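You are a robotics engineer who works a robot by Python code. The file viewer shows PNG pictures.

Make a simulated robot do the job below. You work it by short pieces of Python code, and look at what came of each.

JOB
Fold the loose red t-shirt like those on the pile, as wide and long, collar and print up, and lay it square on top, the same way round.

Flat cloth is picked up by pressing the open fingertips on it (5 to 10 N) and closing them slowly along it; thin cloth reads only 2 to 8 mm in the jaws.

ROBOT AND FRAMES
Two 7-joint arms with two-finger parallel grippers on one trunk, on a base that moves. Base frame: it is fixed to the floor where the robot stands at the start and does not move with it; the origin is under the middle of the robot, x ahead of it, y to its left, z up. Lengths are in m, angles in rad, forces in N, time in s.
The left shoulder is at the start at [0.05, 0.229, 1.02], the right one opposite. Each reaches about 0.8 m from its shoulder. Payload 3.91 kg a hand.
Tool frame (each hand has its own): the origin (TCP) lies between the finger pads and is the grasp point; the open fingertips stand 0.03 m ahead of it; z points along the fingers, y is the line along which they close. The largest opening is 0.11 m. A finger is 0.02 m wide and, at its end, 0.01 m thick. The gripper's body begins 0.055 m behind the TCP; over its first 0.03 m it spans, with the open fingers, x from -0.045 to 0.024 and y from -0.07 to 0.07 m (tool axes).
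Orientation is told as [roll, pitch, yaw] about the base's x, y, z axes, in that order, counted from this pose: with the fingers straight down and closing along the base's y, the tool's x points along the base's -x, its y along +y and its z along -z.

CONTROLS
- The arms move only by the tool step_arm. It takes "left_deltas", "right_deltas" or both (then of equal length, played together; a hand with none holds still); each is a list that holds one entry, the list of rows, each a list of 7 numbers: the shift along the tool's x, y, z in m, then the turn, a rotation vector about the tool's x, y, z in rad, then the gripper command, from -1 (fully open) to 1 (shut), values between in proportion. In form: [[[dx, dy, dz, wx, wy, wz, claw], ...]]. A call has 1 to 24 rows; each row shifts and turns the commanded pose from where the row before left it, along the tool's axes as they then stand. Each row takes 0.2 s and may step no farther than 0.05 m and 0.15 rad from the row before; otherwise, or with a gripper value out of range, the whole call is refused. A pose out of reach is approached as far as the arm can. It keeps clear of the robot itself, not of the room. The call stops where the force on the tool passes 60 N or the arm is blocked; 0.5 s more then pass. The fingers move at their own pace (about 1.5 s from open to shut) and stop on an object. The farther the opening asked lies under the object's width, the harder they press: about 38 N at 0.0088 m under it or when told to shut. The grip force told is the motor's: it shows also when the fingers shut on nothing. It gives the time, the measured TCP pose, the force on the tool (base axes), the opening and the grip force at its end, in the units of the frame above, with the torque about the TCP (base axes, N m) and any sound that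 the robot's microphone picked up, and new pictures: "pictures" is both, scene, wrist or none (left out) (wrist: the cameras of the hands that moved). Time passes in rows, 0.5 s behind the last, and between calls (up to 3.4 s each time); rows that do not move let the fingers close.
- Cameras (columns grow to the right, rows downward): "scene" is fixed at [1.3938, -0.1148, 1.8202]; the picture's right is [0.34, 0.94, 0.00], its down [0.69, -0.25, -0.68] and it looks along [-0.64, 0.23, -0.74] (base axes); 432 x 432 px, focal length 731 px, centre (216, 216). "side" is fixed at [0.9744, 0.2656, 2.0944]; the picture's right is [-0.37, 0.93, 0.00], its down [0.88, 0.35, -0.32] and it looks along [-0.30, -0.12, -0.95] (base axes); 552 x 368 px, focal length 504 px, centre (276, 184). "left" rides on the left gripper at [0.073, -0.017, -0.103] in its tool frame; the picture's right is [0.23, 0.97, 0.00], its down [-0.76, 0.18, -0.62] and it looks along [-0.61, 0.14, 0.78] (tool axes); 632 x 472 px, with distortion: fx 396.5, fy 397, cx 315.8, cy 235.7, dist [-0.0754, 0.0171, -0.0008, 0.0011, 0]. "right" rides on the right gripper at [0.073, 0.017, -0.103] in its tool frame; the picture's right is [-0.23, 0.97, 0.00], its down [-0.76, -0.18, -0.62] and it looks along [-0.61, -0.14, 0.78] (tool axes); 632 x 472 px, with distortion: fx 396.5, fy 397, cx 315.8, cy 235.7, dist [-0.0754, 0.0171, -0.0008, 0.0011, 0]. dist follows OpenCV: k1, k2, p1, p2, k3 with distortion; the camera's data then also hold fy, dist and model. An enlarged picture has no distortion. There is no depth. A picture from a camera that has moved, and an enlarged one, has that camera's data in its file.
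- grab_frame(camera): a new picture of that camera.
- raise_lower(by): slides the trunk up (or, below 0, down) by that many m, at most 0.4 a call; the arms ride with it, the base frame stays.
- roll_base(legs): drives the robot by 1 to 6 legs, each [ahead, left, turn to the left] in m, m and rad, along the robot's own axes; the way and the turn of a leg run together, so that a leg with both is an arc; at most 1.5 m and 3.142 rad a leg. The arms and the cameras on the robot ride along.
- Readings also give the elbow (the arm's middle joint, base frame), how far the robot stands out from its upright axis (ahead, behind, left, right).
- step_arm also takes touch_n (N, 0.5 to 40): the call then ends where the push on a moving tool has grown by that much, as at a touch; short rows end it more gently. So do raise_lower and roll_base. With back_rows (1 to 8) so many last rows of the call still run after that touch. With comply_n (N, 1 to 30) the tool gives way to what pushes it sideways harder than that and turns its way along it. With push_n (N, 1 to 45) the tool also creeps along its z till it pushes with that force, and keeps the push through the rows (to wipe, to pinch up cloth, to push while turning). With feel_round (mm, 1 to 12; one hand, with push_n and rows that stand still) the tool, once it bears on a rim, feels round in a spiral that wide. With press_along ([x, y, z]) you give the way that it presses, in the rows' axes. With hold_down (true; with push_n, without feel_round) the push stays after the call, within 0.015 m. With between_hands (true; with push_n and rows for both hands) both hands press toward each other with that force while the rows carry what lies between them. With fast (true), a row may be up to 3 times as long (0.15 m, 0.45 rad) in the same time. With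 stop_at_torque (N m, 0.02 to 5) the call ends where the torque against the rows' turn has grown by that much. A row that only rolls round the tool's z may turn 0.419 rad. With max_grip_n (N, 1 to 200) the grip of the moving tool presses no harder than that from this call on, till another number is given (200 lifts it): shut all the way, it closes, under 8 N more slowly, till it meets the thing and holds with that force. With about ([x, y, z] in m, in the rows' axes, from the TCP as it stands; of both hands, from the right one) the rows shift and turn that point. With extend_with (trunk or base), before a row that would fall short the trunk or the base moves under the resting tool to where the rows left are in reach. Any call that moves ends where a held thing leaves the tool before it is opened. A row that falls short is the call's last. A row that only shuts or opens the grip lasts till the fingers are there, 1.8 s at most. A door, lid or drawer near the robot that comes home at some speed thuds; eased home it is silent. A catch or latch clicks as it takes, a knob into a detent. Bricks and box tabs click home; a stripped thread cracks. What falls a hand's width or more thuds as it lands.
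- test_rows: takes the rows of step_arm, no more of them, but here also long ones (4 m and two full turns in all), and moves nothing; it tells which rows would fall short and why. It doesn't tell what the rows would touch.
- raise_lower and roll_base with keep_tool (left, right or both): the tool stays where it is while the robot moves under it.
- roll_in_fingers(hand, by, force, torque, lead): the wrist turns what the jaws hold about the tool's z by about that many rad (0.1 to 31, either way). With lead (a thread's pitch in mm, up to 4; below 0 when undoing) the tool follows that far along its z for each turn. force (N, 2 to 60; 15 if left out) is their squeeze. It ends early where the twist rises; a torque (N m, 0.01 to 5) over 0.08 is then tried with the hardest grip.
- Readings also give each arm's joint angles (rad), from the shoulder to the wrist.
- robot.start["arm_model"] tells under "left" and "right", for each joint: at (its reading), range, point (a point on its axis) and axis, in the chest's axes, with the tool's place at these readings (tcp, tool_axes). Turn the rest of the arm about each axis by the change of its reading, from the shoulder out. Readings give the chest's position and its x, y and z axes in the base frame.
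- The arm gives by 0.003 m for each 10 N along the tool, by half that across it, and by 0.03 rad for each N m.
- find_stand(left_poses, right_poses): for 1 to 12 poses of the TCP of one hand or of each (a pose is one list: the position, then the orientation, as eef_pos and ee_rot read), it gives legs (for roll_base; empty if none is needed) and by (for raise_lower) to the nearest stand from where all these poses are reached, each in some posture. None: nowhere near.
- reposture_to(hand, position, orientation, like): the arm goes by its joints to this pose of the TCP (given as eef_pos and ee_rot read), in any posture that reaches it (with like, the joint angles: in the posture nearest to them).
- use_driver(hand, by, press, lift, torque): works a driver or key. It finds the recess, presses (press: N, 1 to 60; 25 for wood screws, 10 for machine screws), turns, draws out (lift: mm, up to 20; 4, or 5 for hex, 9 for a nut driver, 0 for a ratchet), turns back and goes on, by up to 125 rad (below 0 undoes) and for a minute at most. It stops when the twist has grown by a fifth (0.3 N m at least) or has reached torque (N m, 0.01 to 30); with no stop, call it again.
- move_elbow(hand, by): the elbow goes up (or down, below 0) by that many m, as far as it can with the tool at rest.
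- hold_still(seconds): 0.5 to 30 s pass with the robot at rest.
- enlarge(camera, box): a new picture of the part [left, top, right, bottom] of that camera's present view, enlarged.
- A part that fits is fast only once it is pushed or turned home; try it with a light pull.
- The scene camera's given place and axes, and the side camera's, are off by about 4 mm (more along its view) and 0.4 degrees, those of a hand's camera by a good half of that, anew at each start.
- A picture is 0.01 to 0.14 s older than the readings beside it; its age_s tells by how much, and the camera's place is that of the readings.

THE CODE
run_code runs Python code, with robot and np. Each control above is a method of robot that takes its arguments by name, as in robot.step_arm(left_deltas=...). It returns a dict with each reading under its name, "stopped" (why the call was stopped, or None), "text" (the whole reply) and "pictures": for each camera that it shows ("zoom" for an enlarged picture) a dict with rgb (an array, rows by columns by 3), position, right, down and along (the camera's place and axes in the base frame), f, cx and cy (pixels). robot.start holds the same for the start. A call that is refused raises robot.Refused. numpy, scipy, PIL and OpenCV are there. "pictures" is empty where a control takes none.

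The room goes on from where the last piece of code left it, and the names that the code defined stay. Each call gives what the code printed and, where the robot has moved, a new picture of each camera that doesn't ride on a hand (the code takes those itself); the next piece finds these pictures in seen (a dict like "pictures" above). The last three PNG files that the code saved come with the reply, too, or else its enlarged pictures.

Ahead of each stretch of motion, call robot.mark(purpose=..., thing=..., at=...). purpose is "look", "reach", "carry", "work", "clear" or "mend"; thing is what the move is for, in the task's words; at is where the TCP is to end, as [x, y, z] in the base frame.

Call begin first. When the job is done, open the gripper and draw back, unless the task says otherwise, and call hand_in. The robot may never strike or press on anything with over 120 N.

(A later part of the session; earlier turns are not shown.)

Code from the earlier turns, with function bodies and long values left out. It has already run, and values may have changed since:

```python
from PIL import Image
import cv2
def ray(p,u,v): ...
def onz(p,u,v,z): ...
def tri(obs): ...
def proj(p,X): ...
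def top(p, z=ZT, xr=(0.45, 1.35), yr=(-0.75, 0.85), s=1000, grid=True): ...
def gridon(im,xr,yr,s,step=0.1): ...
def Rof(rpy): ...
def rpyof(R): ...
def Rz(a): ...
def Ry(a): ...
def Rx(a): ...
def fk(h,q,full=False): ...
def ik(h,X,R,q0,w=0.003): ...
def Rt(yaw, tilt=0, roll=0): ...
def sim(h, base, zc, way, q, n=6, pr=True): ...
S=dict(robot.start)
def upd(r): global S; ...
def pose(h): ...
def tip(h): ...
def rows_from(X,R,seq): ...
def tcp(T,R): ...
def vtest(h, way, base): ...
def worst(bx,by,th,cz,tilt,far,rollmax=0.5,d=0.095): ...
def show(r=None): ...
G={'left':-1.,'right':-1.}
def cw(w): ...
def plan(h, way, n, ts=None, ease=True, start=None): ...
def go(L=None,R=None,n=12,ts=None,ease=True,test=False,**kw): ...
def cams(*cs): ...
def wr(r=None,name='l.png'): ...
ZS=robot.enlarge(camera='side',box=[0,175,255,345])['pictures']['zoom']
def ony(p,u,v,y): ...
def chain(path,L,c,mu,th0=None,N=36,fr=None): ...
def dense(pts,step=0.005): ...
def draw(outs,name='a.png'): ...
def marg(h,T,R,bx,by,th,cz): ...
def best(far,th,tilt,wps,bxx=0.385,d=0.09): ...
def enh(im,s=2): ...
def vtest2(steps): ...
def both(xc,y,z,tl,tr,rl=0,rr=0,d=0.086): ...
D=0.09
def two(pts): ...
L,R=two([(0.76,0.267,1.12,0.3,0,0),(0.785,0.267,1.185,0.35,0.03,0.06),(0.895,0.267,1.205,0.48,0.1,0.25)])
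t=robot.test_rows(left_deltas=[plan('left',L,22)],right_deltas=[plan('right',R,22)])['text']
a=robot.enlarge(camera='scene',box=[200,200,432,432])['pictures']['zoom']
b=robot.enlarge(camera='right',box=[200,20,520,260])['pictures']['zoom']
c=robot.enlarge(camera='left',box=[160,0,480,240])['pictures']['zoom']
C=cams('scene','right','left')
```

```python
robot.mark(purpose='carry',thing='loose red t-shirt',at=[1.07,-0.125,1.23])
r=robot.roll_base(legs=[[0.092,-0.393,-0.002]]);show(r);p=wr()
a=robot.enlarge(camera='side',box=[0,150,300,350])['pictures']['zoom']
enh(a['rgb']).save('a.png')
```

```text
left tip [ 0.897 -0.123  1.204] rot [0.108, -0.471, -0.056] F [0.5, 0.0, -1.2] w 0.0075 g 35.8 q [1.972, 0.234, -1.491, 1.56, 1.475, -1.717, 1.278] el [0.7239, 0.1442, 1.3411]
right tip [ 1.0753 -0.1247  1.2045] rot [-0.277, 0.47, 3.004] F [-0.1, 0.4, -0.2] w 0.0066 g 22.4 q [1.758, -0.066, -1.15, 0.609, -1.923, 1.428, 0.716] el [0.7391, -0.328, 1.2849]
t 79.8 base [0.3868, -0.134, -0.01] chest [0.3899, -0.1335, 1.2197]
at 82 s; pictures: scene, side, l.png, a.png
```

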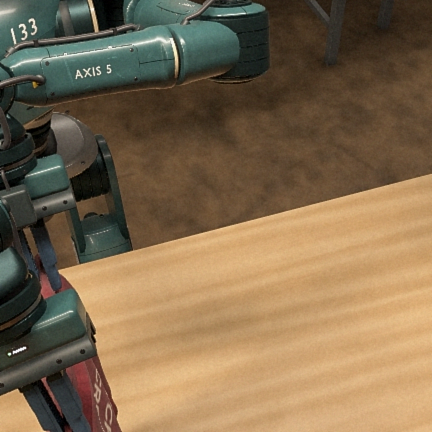

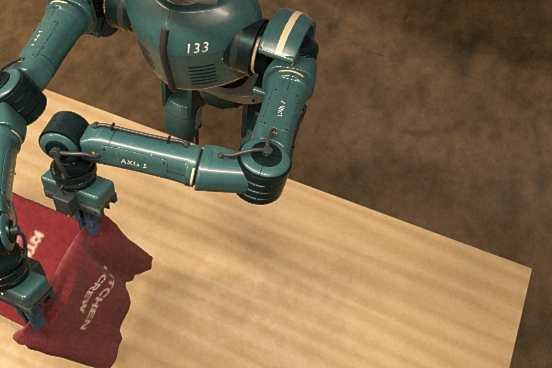

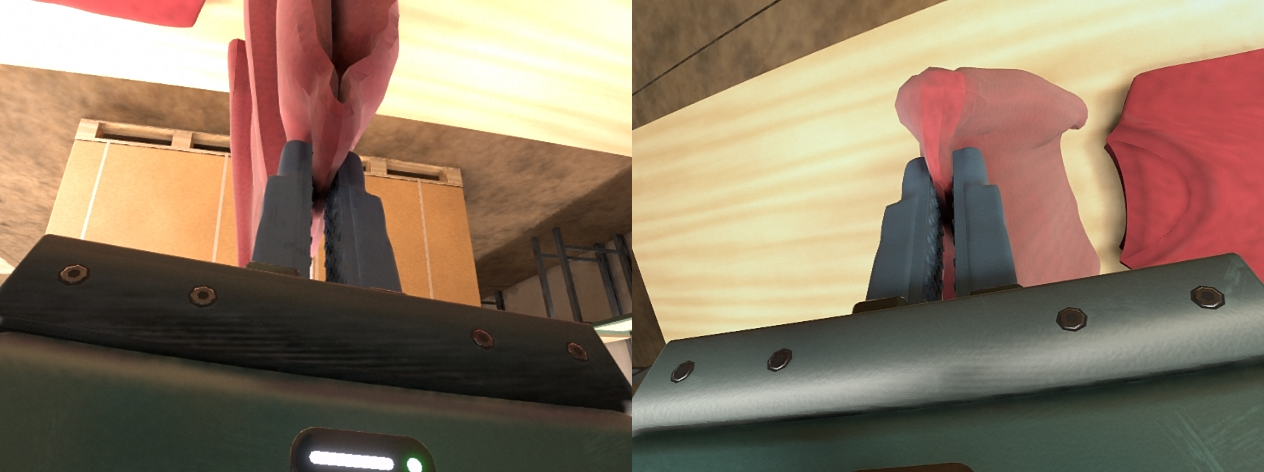

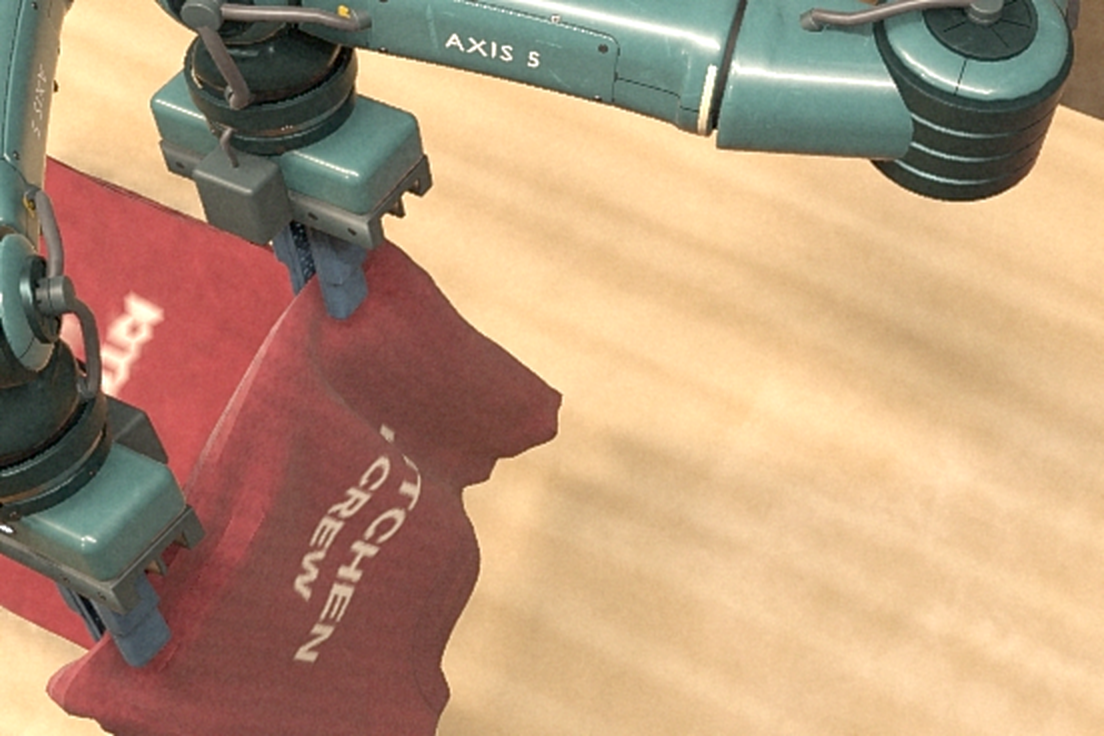

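```python
def front(p,y,xr=(0.8,1.2),zr=(0.78,1.25),s=1600):
    H=int((zr[1]-zr[0])*s);W=int((xr[1]-xr[0])*s)
    Z,X=np.meshgrid(zr[1]-(np.arange(H)+.5)/s,xr[1]-(np.arange(W)+.5)/s,indexing='ij')
    uv=proj(p,np.stack([X.ravel(),np.full(X.size,y),Z.ravel()],1)).astype(np.float32)
    return gridon(cv2.remap(p['rgb'],uv[:,0].reshape(H,W),uv[:,1].reshape(H,W),cv2.INTER_CUBIC),zr,xr,s,0.05)
a=robot.enlarge(camera='side',box=[0,200,252,368])['pictures']['zoom']
Image.fromarray(np.hstack([front(a,-0.11),top(p['right'],z=0.852,xr=(0.77,1.24),yr=(-0.45,-0.05),s=1600)[:752]])).save('a.png')
D=0.091
pts=[(0.996,-0.165,1.19,0.5,0.1,0.25,0.002),(0.999,-0.215,1.178,0.5,0.1,0.25,0.002),(0.998,-0.27,1.148,0.5,0.05,0.25,0.002),(0.996,-0.345,1.075,0.52,0,0.25,0.002)]
L,R=two(pts);go(L,R,n=22,test=True)
```

```text
left_deltas 0.01333422720943413 0.01045180684251999
right_deltas 0.013592624959543277 0.004421759288775058
left hand would fall short: row 22 (row 22: joint 2 at its end (1 is at the shoulder); short by 0.003 m and 0.0 rad; no clear posture reaches the last pose from here; it does with the base 0.0 m ahead and -0.2 to the left; it does with the tool turned by [-0.454, 0.0, -0.262] rad about the base axes; with extend_with the robot looks for a place from which the rows are in reach)
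at 82 s; pictures: scene, side, a.png
```

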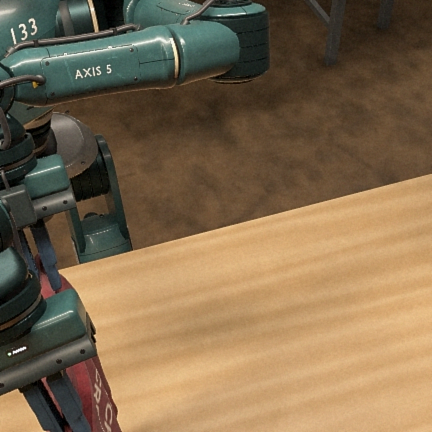

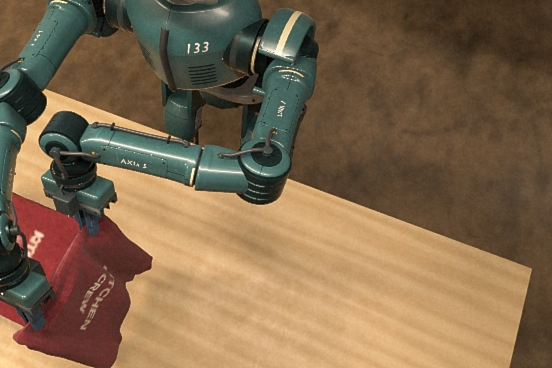

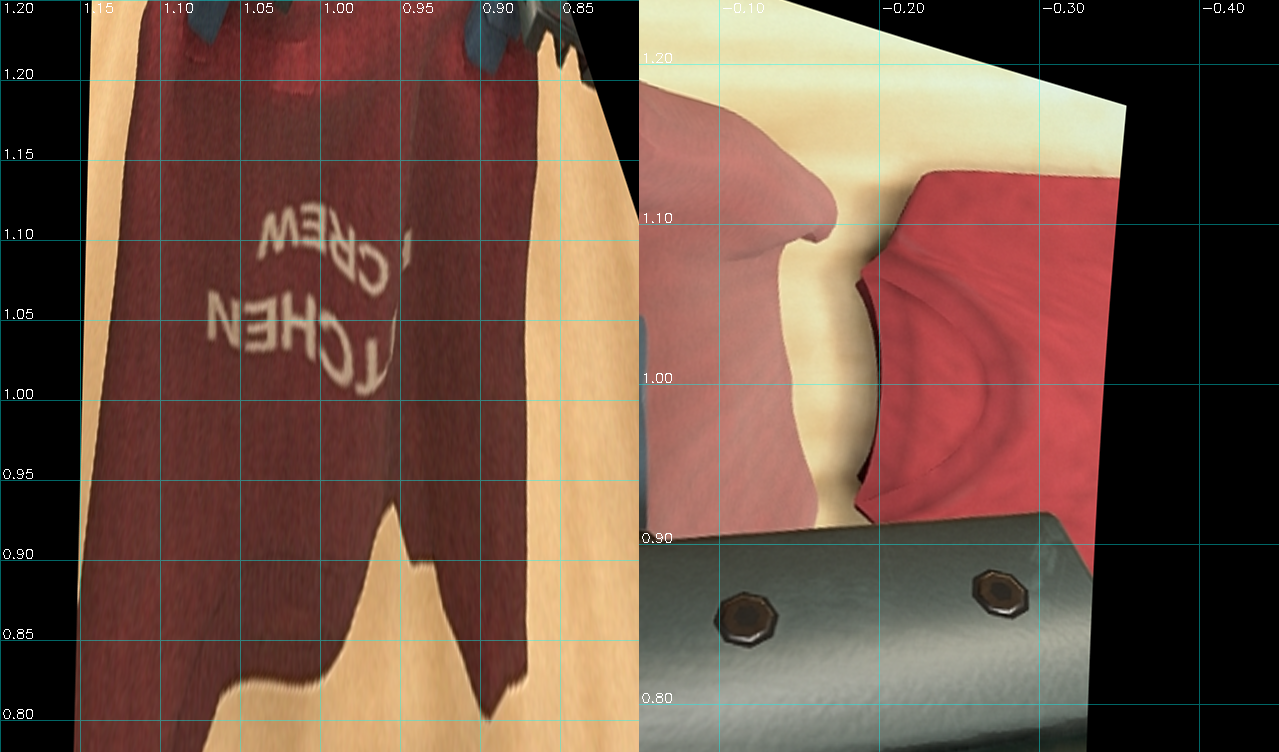

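```python
pts=[(0.992,-0.16,1.188,0.49,0.1,0.25,0.002),(0.995,-0.215,1.178,0.49,0.08,0.25,0.002),(0.995,-0.27,1.148,0.49,0.03,0.25,0.002),(0.995,-0.335,1.085,0.49,-0.05,0.22,0.002)]
L,R=two(pts)
t=robot.test_rows(left_deltas=[plan('left',L,20)],right_deltas=[plan('right',R,20)])['text'];print(t)
def pilepic(name='a.png',z=0.865):
    a=robot.enlarge(camera='side',box=[0,170,270,350])['pictures']['zoom']
    enh(a['rgb']).save(name);return a
if t.startswith('every'):
    robot.mark(purpose='carry',thing='loose red t-shirt',at=tcp(R[-1][0],R[-1][1]).tolist())
    r=go(L,R,n=20,pictures='wrist');wr(r);a=pilepic()
```

```text
every row is in reach
left tip [ 0.9046 -0.3334  1.0845] rot [-0.049, -0.492, 0.026] F [0.5, -0.3, -0.7] w 0.0075 g 35.2 q [1.759, -0.358, -1.611, 0.998, 1.3, -1.443, 1.407] el [0.7189, -0.0362, 1.2719]
right tip [ 1.0858 -0.3372  1.085 ] rot [-0.251, 0.473, 3.027] F [-0.4, 0.3, 0.2] w 0.0066 g 22.9 q [1.466, 0.496, -1.145, 1.045, -1.89, 1.314, 0.534] el [0.7171, -0.4981, 1.1991]
t 86.6 base [0.3869, -0.1342, -0.01] chest [0.3899, -0.134, 1.2197]
at 88 s; pictures: scene, side, l.png, a.png
```

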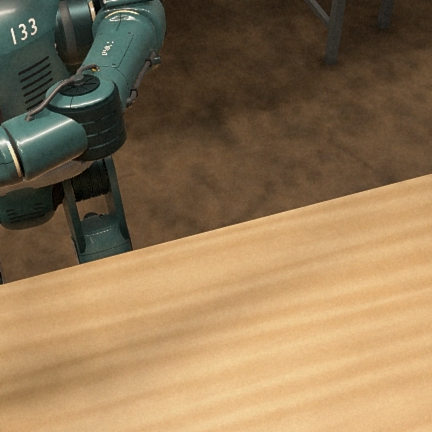

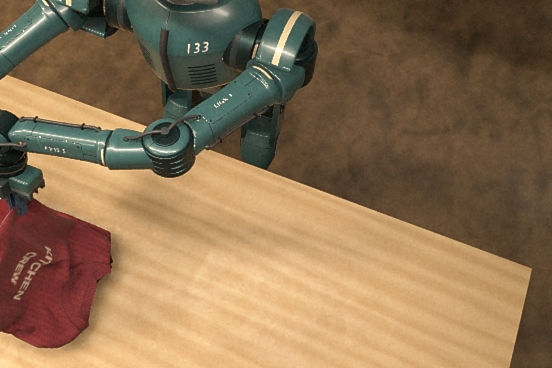

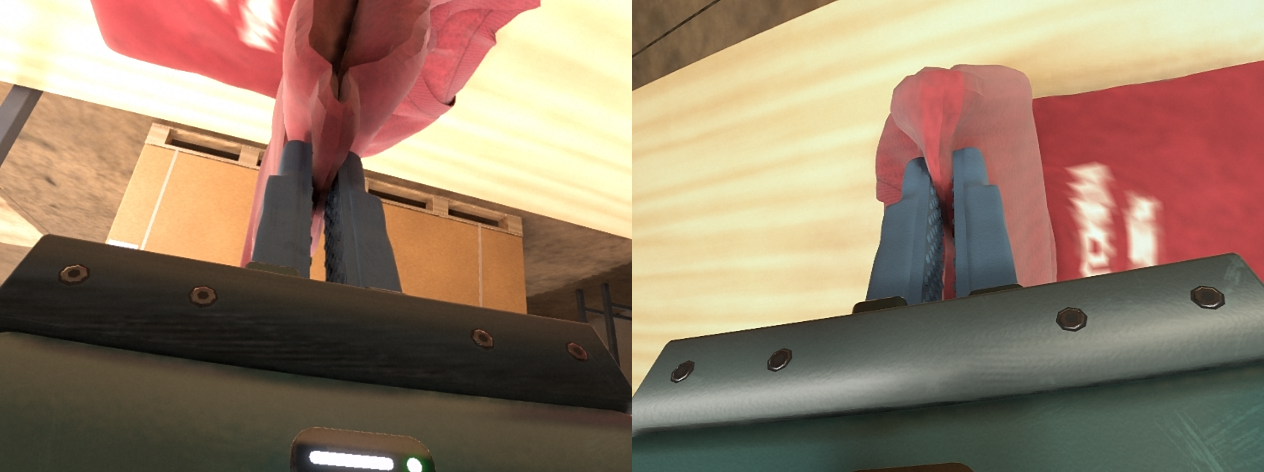

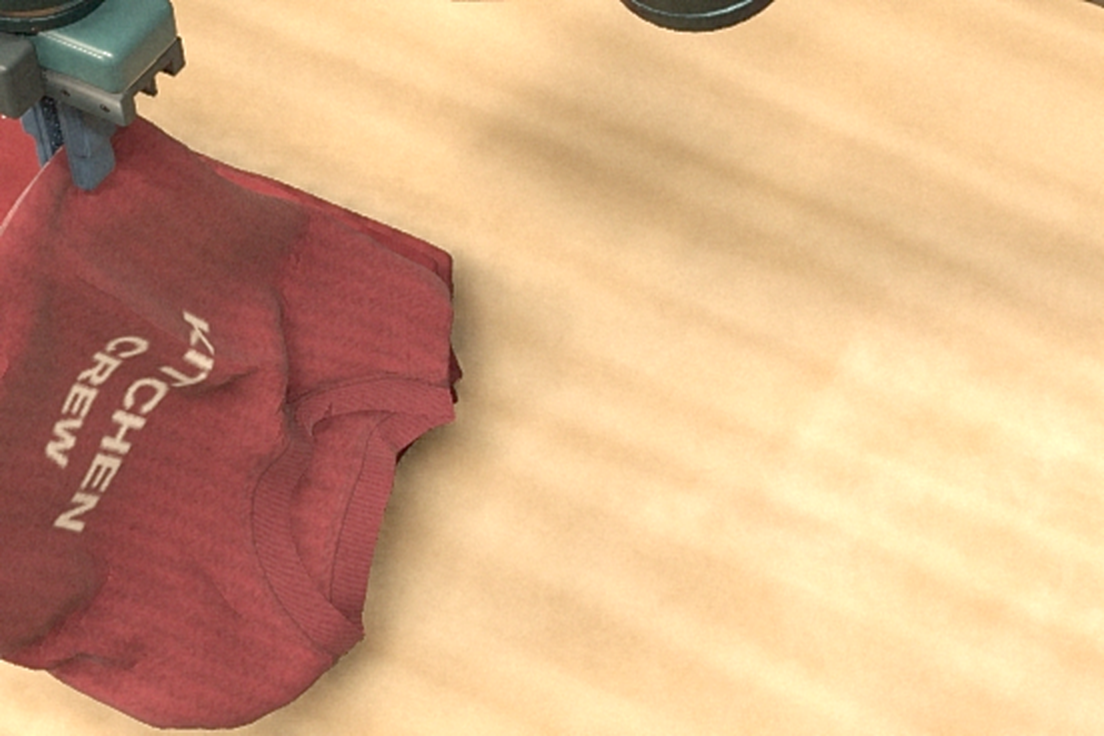

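```python
PILE=np.array([[0.861,-0.232],[0.910,-0.208],[0.921,-0.195],[0.995,-0.208],[1.070,-0.197],[1.081,-0.212],[1.135,-0.24],[1.135,-0.30],[1.126,-0.556],[0.855,-0.546]])
def ov(p,z,xr=(0.78,1.22),yr=(-0.64,-0.12),s=1500):
    im=top(p,z=z,xr=xr,yr=yr,s=s,grid=False);im=np.clip(255*(im/255.)**0.8,0,255).astype(np.uint8);im=gridon(im,xr,yr,s,0.05)
    cv2.polylines(im,[np.stack([(yr[1]-PILE[:,1])*s,(xr[1]-PILE[:,0])*s],1).astype(np.int32)],True,(255,255,0),1,cv2.LINE_AA);return im
Image.fromarray(np.hstack([ov(a,0.865),ov(ZS,0.852)])).save('a.png')
b=robot.enlarge(camera='left',box=[240,0,560,240])['pictures']['zoom']
c=robot.enlarge(camera='right',box=[200,20,520,260])['pictures']['zoom']
Image.fromarray(np.hstack([b['rgb'],c['rgb']])).save('b.png')
```

```text
at 88 s; pictures: a.png, b.png
```

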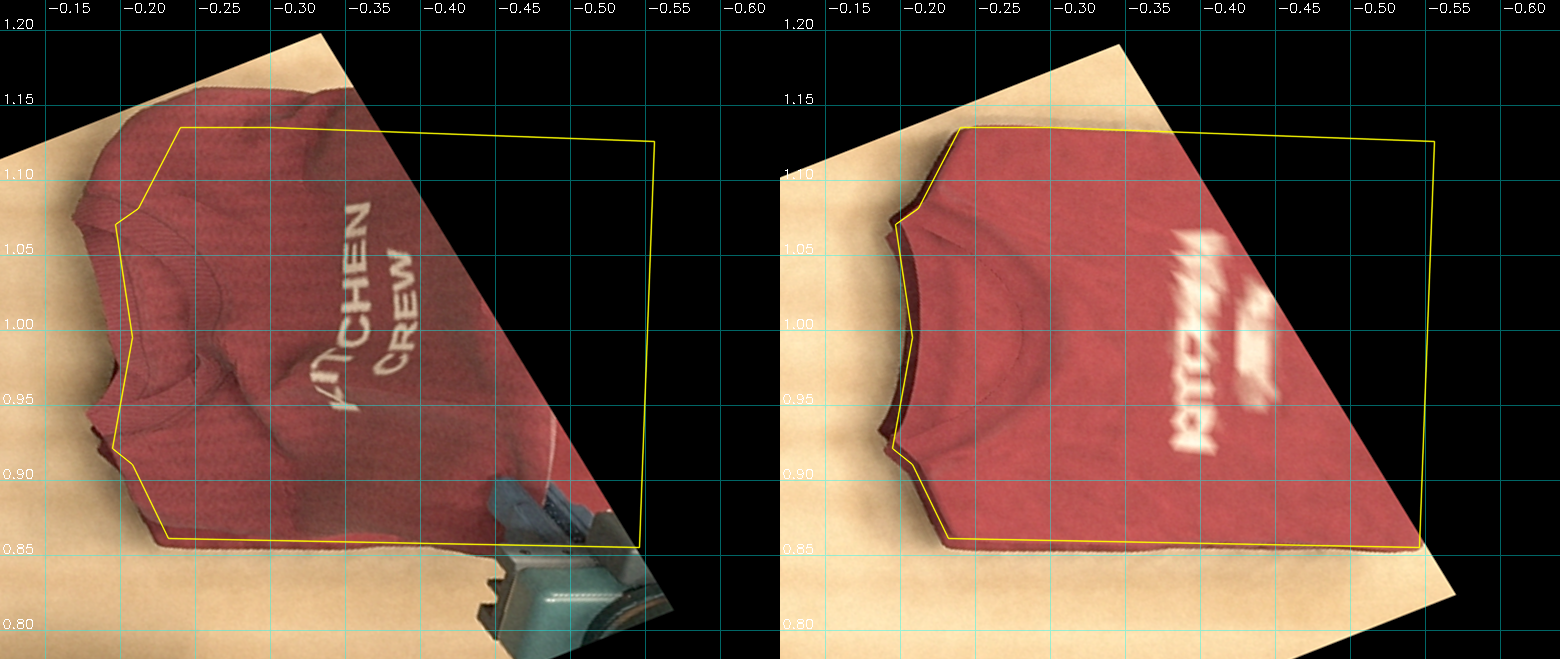

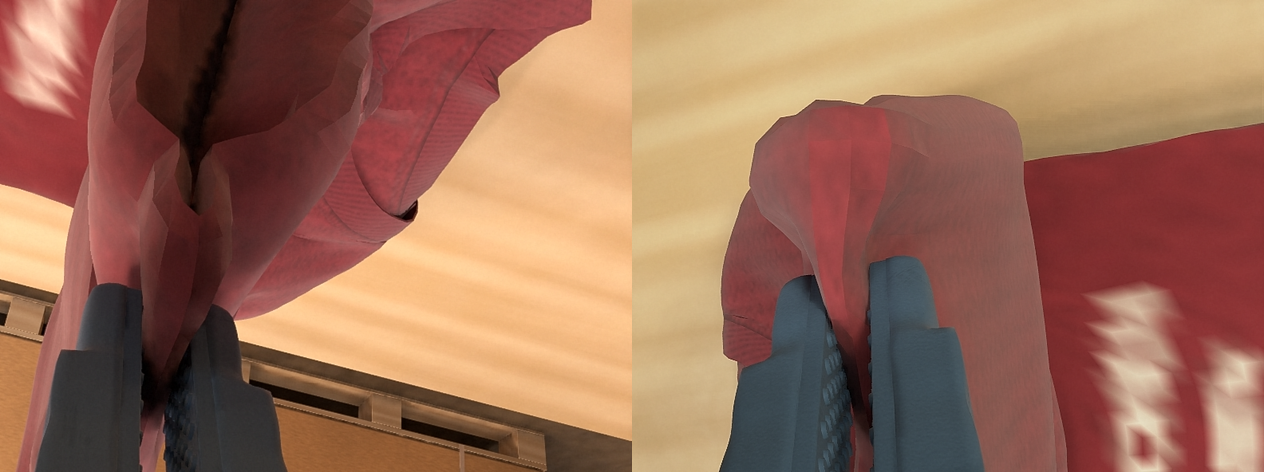

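```python
bx,by,th=S['robot x, y, heading']
cur=((tip('left'),pose('left')[1]),(tip('right'),pose('right')[1]))
for by2 in(-0.38,-0.40,-0.42):
    b2=(0.39,by2,0)
    st=[((0.388,(by+by2)/2,0),1.22,*cur),(b2,1.22,*cur),(b2,1.22,*both(0.985,-0.44,0.985,0.49,0.49,0.1,0.3,D)),(b2,1.22,*both(0.988,-0.51,0.91,0.49,0.49,0.25,0.4,D)),(b2,1.22,*both(0.99,-0.545,0.88,0.49,0.49,0.4,0.5,D))]
    print(by2,vtest2(st))
```

```text
-0.38 left hand would fall short: row 5 (row 5: joint 2 at its end (1 is at the shoulder); short by 0.036 m and 0.105 rad; no clear posture reaches the last pose from here; it does with the base 0.0 m ahead and -0.1 to the left; it does with the tool turned by [-0.157, -0.14, -0.157] rad about the base axes; with extend_with the robot looks for a place from which the rows are in reach)
-0.4 left hand would fall short: row 5 (row 5: joint 2 at its end (1 is at the shoulder); short by 0.022 m and 0.07 rad; no clear posture reaches the last pose from here; it does with the base 0.0 m ahead and -0.1 to the left; it does with the tool turned by [-0.227, 0.052, -0.122] rad about the base axes; with extend_with the robot looks for a place from which the rows are in reach)
-0.42 left hand would fall short: row 5 (row 5: joint 2 at its end (1 is at the shoulder); short by 0.008 m and 0.017 rad; the last pose is in reach with the trunk moved by -0.1 m; with extend_with the robot looks for a place from which the rows are in reach)
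at 88 s; pictures: scene, side
```

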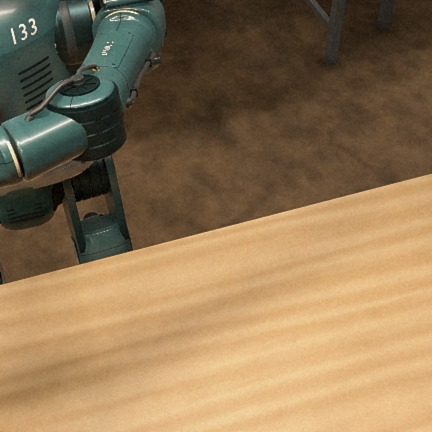

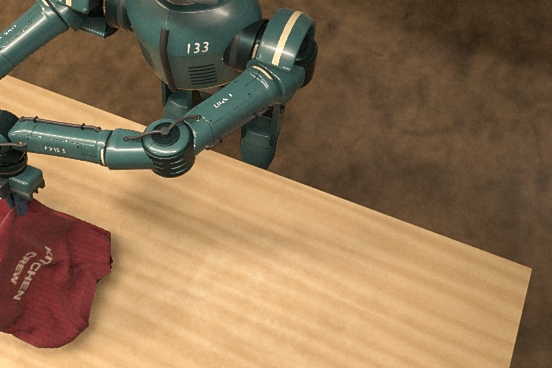

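```python
for by2,th2 in((-0.44,0),(-0.46,0),(-0.47,0),(-0.43,-0.06)):
    b2=(0.39,by2,th2)
    st=[((0.388,(by+by2)/2,0),1.22,*cur),(b2,1.22,*cur),(b2,1.22,*both(0.985,-0.44,0.985,0.49,0.49,0.1,0.3,D)),(b2,1.22,*both(0.988,-0.51,0.91,0.49,0.49,0.25,0.4,D)),(b2,1.22,*both(0.99,-0.545,0.88,0.49,0.49,0.4,0.5,D)),(b2,1.22,*both(0.98,-0.575,0.905,0.49,0.49,0.3,0.5,D))]
    print(by2,th2,vtest2(st))
print(S['stands out'])
```

```text
-0.44 0 right hand would fall short: row 2 (row 2: joint 2 at its end (1 is at the shoulder); short by 0.007 m and 0.0 rad; another posture of the arm reaches the last pose; with extend_with the robot looks for a place from which the rows are in reach)
-0.46 0 right hand would fall short: row 2 (row 2: joint 2 at its end (1 is at the shoulder); short by 0.027 m and 0.0 rad; the last pose is in reach with the trunk moved by 0.05 m; with extend_with the robot looks for a place from which the rows are in reach)
-0.47 0 right hand would fall short: row 2 (row 2: joint 2 at its end (1 is at the shoulder); short by 0.038 m and 0.0 rad; the last pose is in reach with the trunk moved by 0.05 m; with extend_with the robot looks for a place from which the rows are in reach)
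-0.43 -0.06 right hand would fall short: row 2 (row 2: joint 2 at its end (1 is at the shoulder); short by 0.027 m and 0.0 rad; the last pose is in reach with the trunk moved by -0.05 m; with extend_with the robot looks for a place from which the rows are in reach)
[0.72, 0.3, 0.3, 0.43]
at 88 s; pictures: scene, side
```

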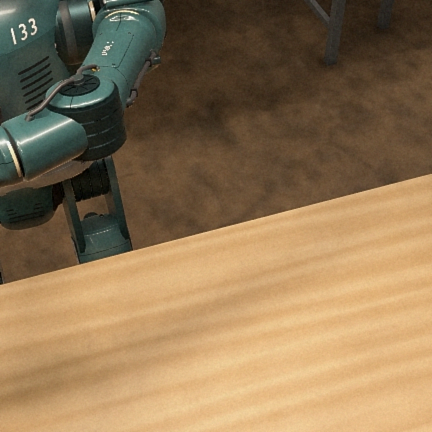

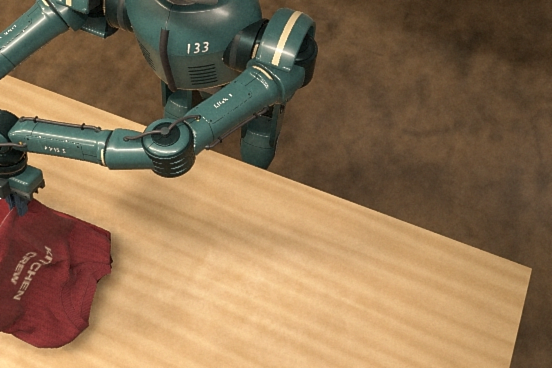

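```python
robot.mark(purpose='carry',thing='loose red t-shirt',at=pose('right')[0].tolist())
d=Rz(th).T@np.array([0.39-bx,-0.42-by,0])
r=robot.roll_base(legs=[[float(d[0]),float(d[1]),0.01]],keep_tool='both');show(r);a=pilepic('b.png');Image.fromarray(ov(a,0.865)).save('a.png')
```

```text
left tip [ 0.9045 -0.3317  1.0841] rot [-0.056, -0.492, 0.024] F [0.8, -0.6, -0.8] w 0.0075 g 35.5 q [1.775, 0.579, -1.62, 1.913, 1.281, -1.419, 1.381] el [0.711, -0.035, 1.2739]
right tip [ 1.0862 -0.336   1.0849] rot [-0.248, 0.473, 3.028] F [-0.8, -0.1, 0.0] w 0.0066 g 22.7 q [1.597, -0.26, -1.243, 0.433, -2.004, 1.216, 0.74] el [0.7379, -0.5481, 1.2339]
t 94.4 base [0.393, -0.4132, -0.004] chest [0.3944, -0.4162, 1.2199]
at 95 s; pictures: scene, side, b.png, a.png
```

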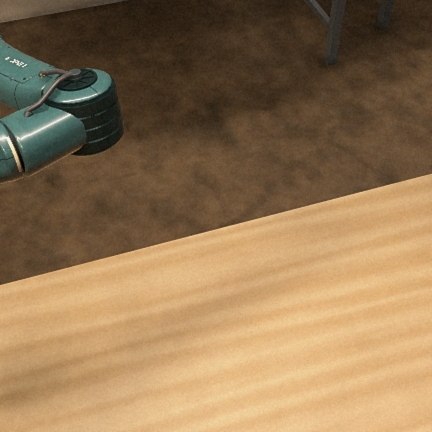

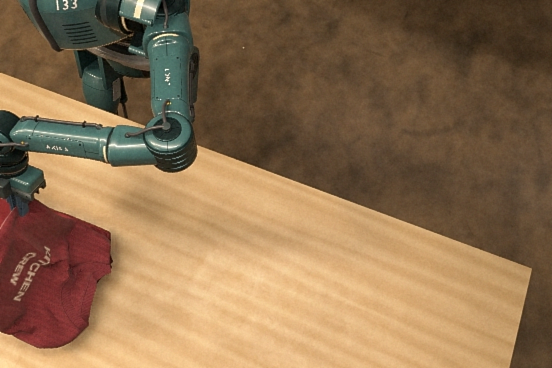

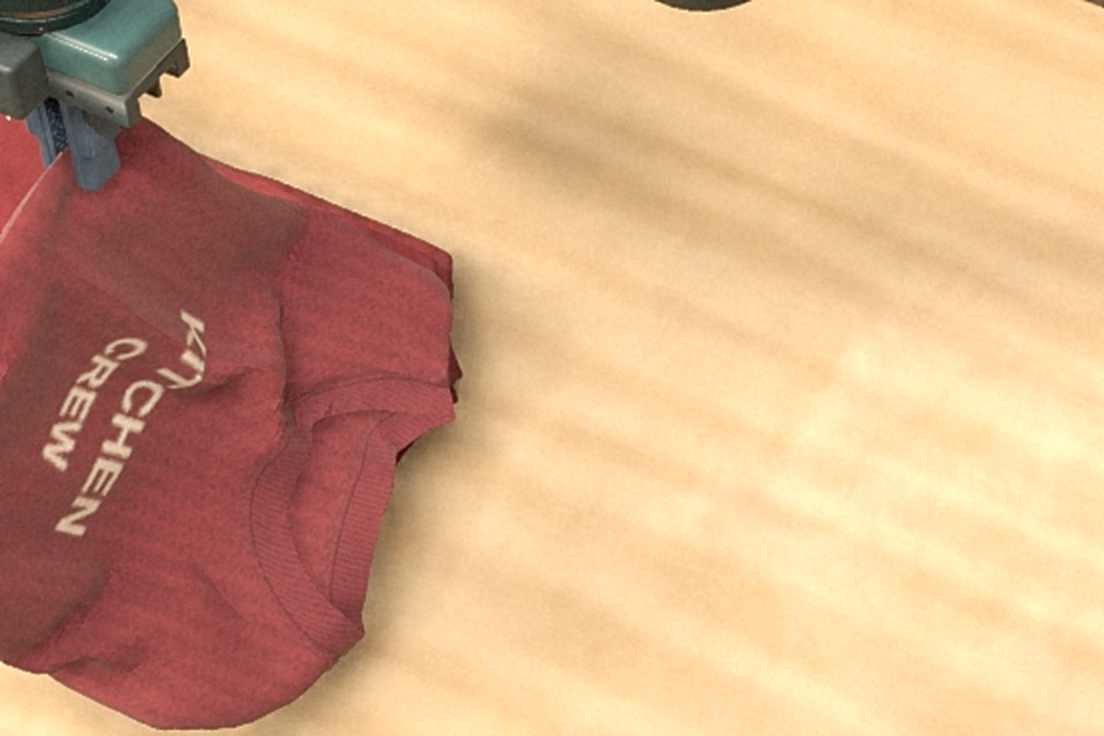

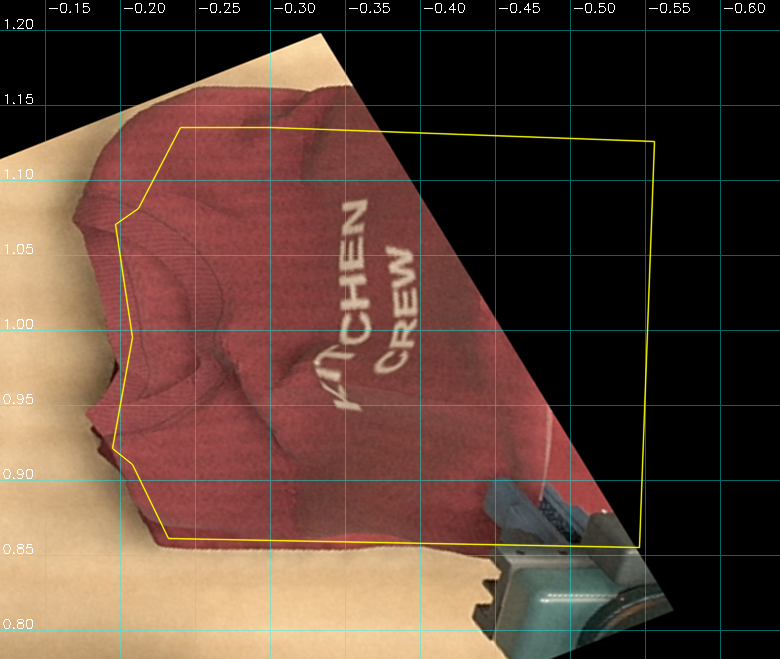

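```python
pts=[(0.98,-0.41,1.04,0.49,0.05,0.26,0.001),(0.979,-0.472,0.975,0.49,0.15,0.33,0.001),(0.985,-0.518,0.905,0.49,0.27,0.4,0.001)]
L,R=two(pts)
t=robot.test_rows(left_deltas=[plan('left',L,20)],right_deltas=[plan('right',R,20)])['text'];print(t)
if t.startswith('every'):
    robot.mark(purpose='carry',thing='loose red t-shirt',at=tcp(R[-1][0],R[-1][1]).tolist())
    r=go(L,R,n=20,pictures='wrist');p=wr(r);a=pilepic('b.png');Image.fromarray(np.hstack([ov(a,0.868),ov(p['right'],0.855)])).save('a.png')
```

```text
every row is in reach
left tip [ 0.8945 -0.5166  0.9046] rot [0.3, -0.473, -0.134] F [0.1, -0.1, -0.1] w 0.0074 g 35.4 q [1.473, -0.264, -1.899, 1.173, 1.079, -1.477, 1.499] el [0.7371, -0.287, 1.1839]
right tip [ 1.0751 -0.519   0.905 ] rot [-0.442, 0.452, 2.937] F [-0.6, 0.4, 0.2] w 0.0066 g 22.5 q [1.154, 0.393, -1.234, 1.054, -1.97, 0.902, 0.696] el [0.7141, -0.7479, 1.1072]
t 99.8 base [0.393, -0.4132, -0.004] chest [0.3941, -0.4157, 1.2191]
at 102 s; pictures: scene, side, l.png, b.png, a.png
```

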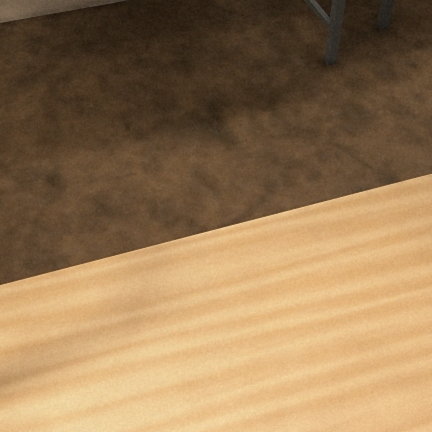

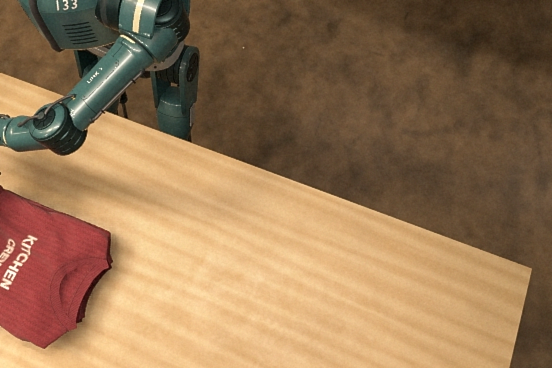

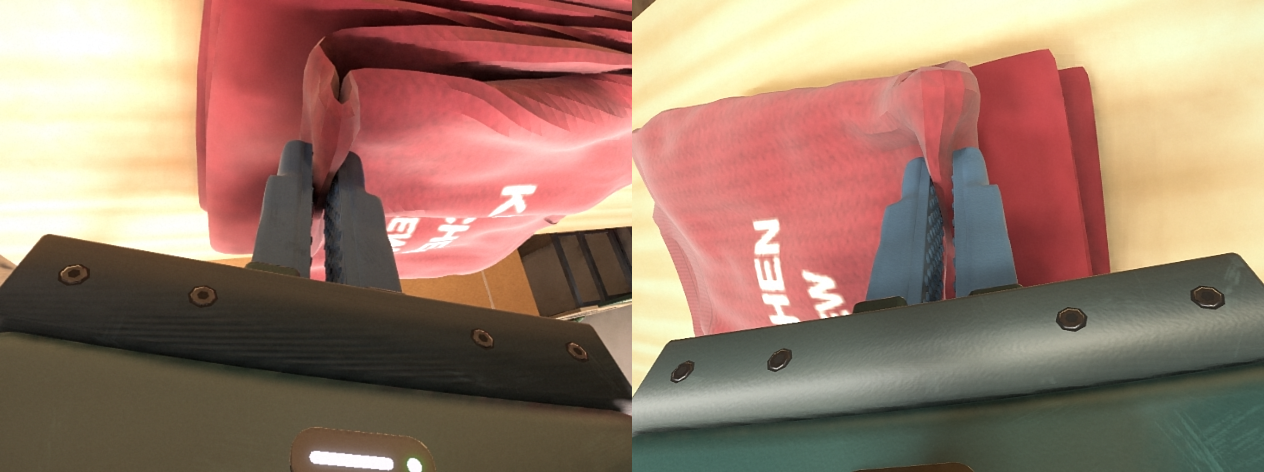

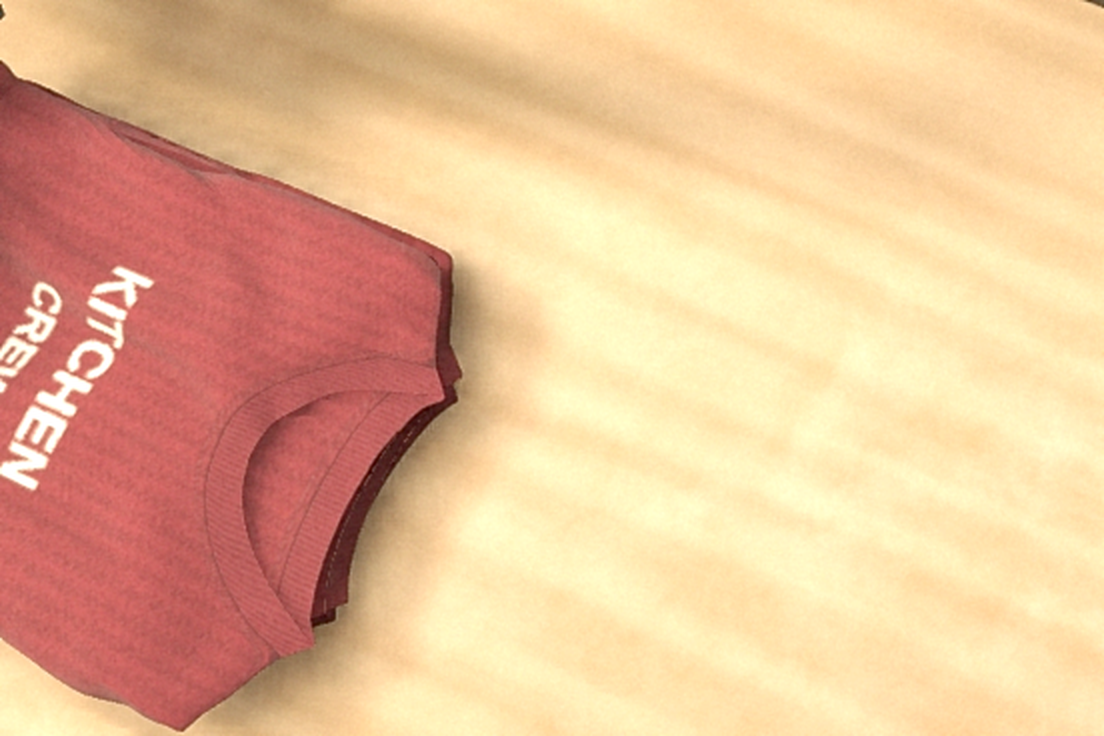

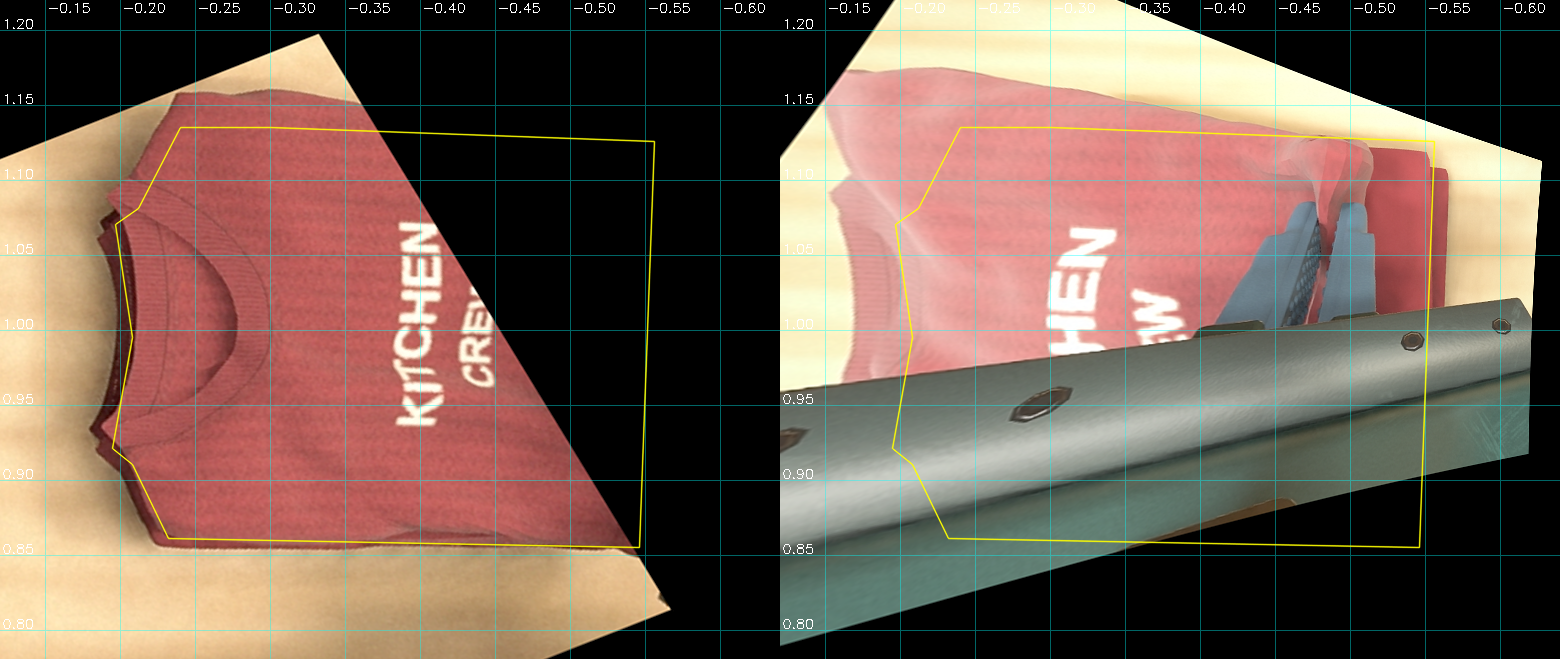

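```python
for rl in (0.4,0.33,0.27,0.2):
    pts=[(0.984,-0.53,0.889,0.49,(0.27+rl)/2,0.5,0.001),(0.984,-0.537,0.877,0.49,rl,0.6,0.001)]
    L,R=two(pts)
    t=robot.test_rows(left_deltas=[plan('left',L,7)],right_deltas=[plan('right',R,7)])['text'];print(rl,t[:150])
    if t.startswith('every'):break
if t.startswith('every'):
    robot.mark(purpose='carry',thing='loose red t-shirt',at=tcp(R[-1][0],R[-1][1]).tolist())
    r=go(L,R,n=7,pictures='wrist');p=wr(r);a=pilepic('b.png');Image.fromarray(np.hstack([ov(a,0.872),ov(p['right'],0.865)])).save('a.png')
```

```text
0.4 every row is in reach
left tip [ 0.8922 -0.5361  0.8781] rot [0.455, -0.448, -0.211] F [0.2, -0.4, 1.6] w 0.0074 g 34.8 q [1.145, -0.415, -1.599, 0.86, 0.599, -1.672, 1.218] el [0.6949, -0.331, 1.105]
right tip [ 1.0753 -0.5384  0.8791] rot [-0.663, 0.398, 2.848] F [-0.8, -0.9, 4.0] w 0.0066 g 22.8 q [1.035, 0.431, -1.103, 0.962, -1.721, 0.78, 0.424] el [0.696, -0.759, 1.0799]
t 103.4 base [0.393, -0.4133, -0.004] chest [0.3936, -0.4156, 1.2199]
at 104 s; pictures: scene, side, l.png, b.png, a.png
```

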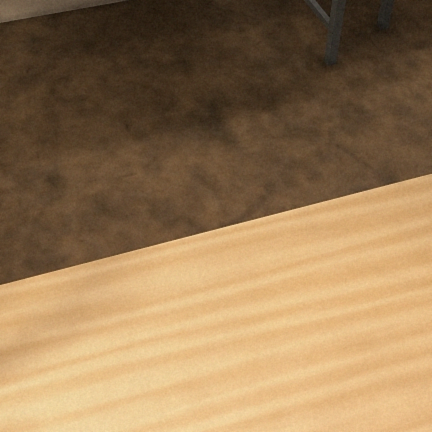

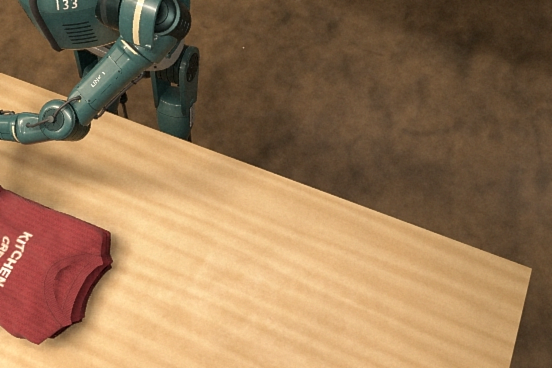

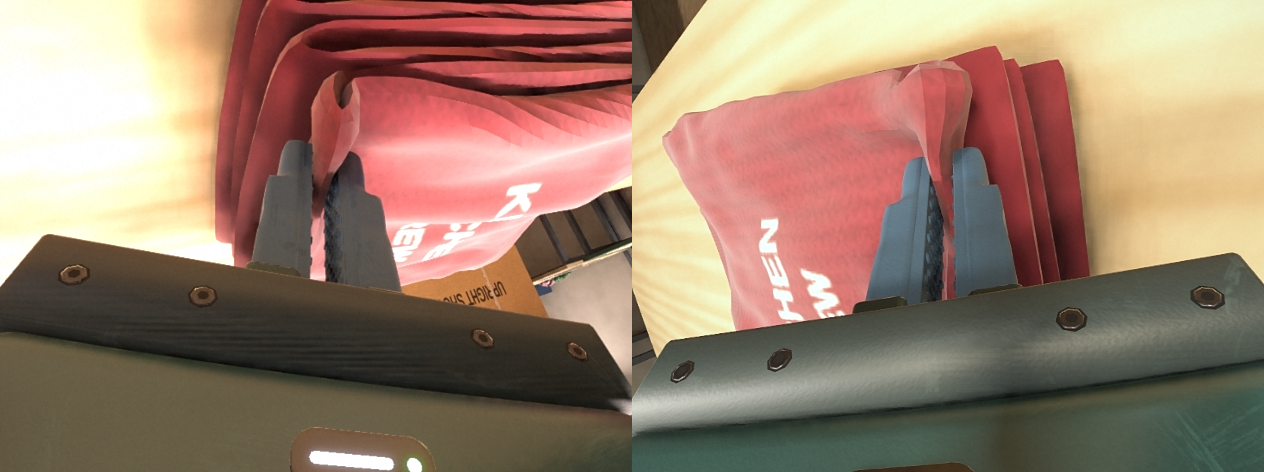

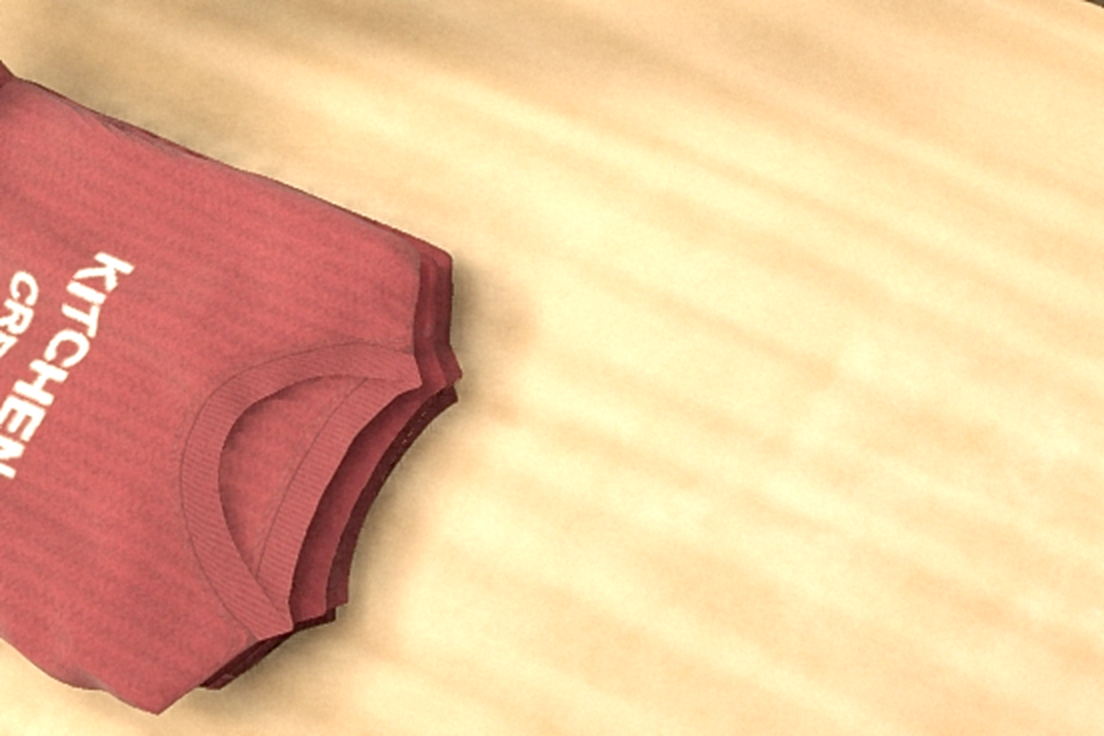

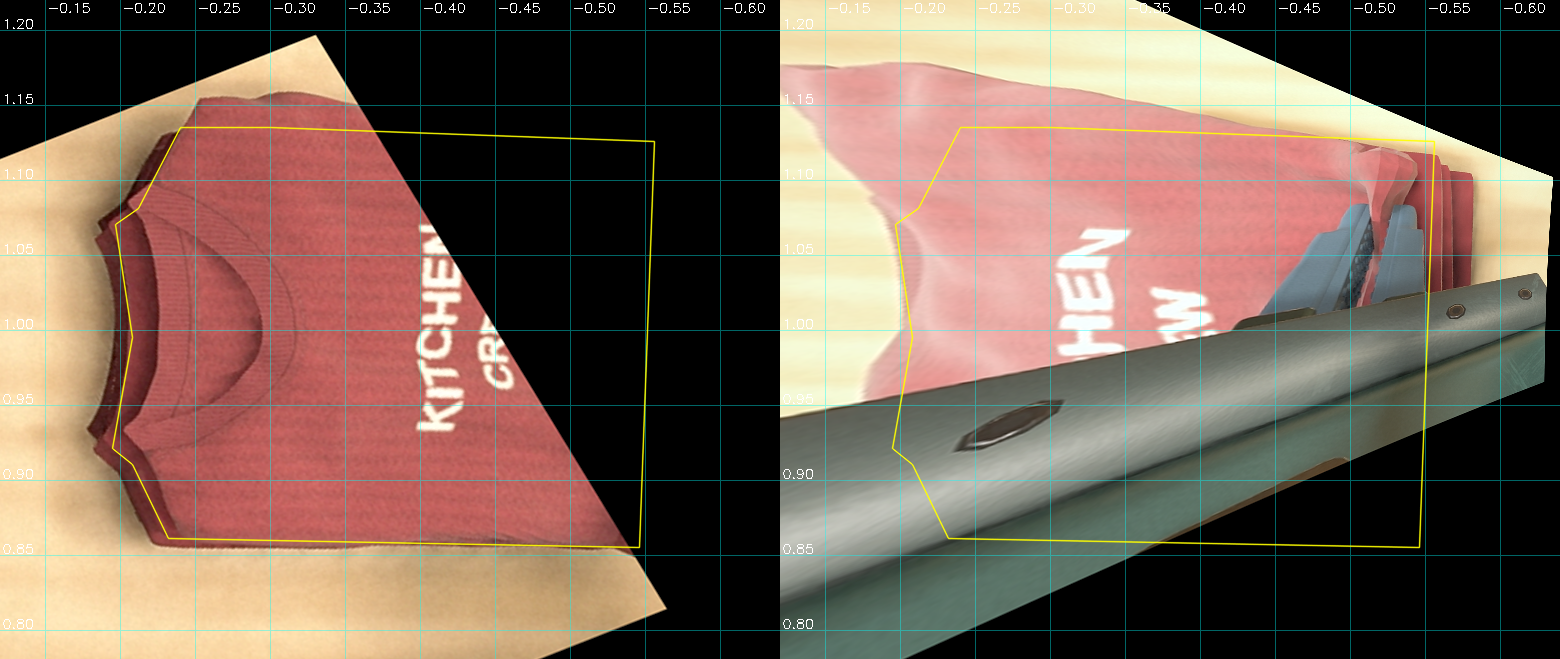

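```python
g3=cw(0.026)
G['left']=G['right']=g3
Xl,Rl=pose('left');Xr,Rr=pose('right')
upL=[list(Rl.T@np.array([0,0,0.005]))+[0,0,0,g3],[0,0,0,0,0,0,g3]]
upR=[list(Rr.T@np.array([0,0,0.007]))+[0,0,0,g3],[0,0,0,0,0,0,g3]]
L=[([0.889,-0.556,0.895],Rt(0,0.49,0.27),g3),([0.88,-0.565,0.925],Rt(0,0.49,0.18),g3),([0.85,-0.53,0.99],Rt(0,0.45,0.1),cw(0.06))]
R=[([1.072,-0.56,0.896],Rt(-np.pi,0.49,0.6),g3),([1.065,-0.572,0.925],Rt(-np.pi,0.49,0.55),g3),([1.05,-0.53,1.0],Rt(-np.pi,0.45,0.4),cw(0.06))]
ts=[0,0.27,0.52,1]
kw=dict(left_deltas=[upL+plan('left',L,13,ts,start=(Xl+[0,0,0.004],Rl))],right_deltas=[upR+plan('right',R,13,ts,start=(Xr+[0,0,0.005],Rr))])
kw={k:[[[float(x) for x in row] for row in v[0]]] for k,v in kw.items()}
t=robot.test_rows(**kw)['text'];print(t)
if t.startswith('every'):
    robot.mark(purpose='clear',thing='loose red t-shirt',at=tcp(R[-1][0],R[-1][1]).tolist())
    r=robot.step_arm(**kw,pictures='wrist');G['left']=G['right']=cw(0.06);show(r);p=wr(r);a=pilepic('b.png');Image.fromarray(np.hstack([ov(a,0.88),ov(p['right'],0.88)])).save('a.png')
```

```text
every row is in reach
left tip [ 0.8505 -0.5294  0.9907] rot [0.11, -0.449, -0.047] F [0.0, -0.4, -0.1] w 0.0606 g 0.1 q [1.295, -0.147, -1.4, 1.48, 0.808, -1.826, 1.456] el [0.738, -0.253, 1.14]
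right tip [ 1.0499 -0.5297  1.0002] rot [-0.443, 0.41, 2.95] F [0.3, -0.1, 0.0] w 0.0607 g 0.1 q [1.274, 0.511, -1.183, 1.278, -1.894, 1.122, 0.787] el [0.712, -0.7809, 1.1449]
t 107.7 base [0.393, -0.4132, -0.004] chest [0.394, -0.4159, 1.2193]
at 108 s; pictures: scene, side, l.png, b.png, a.png
```

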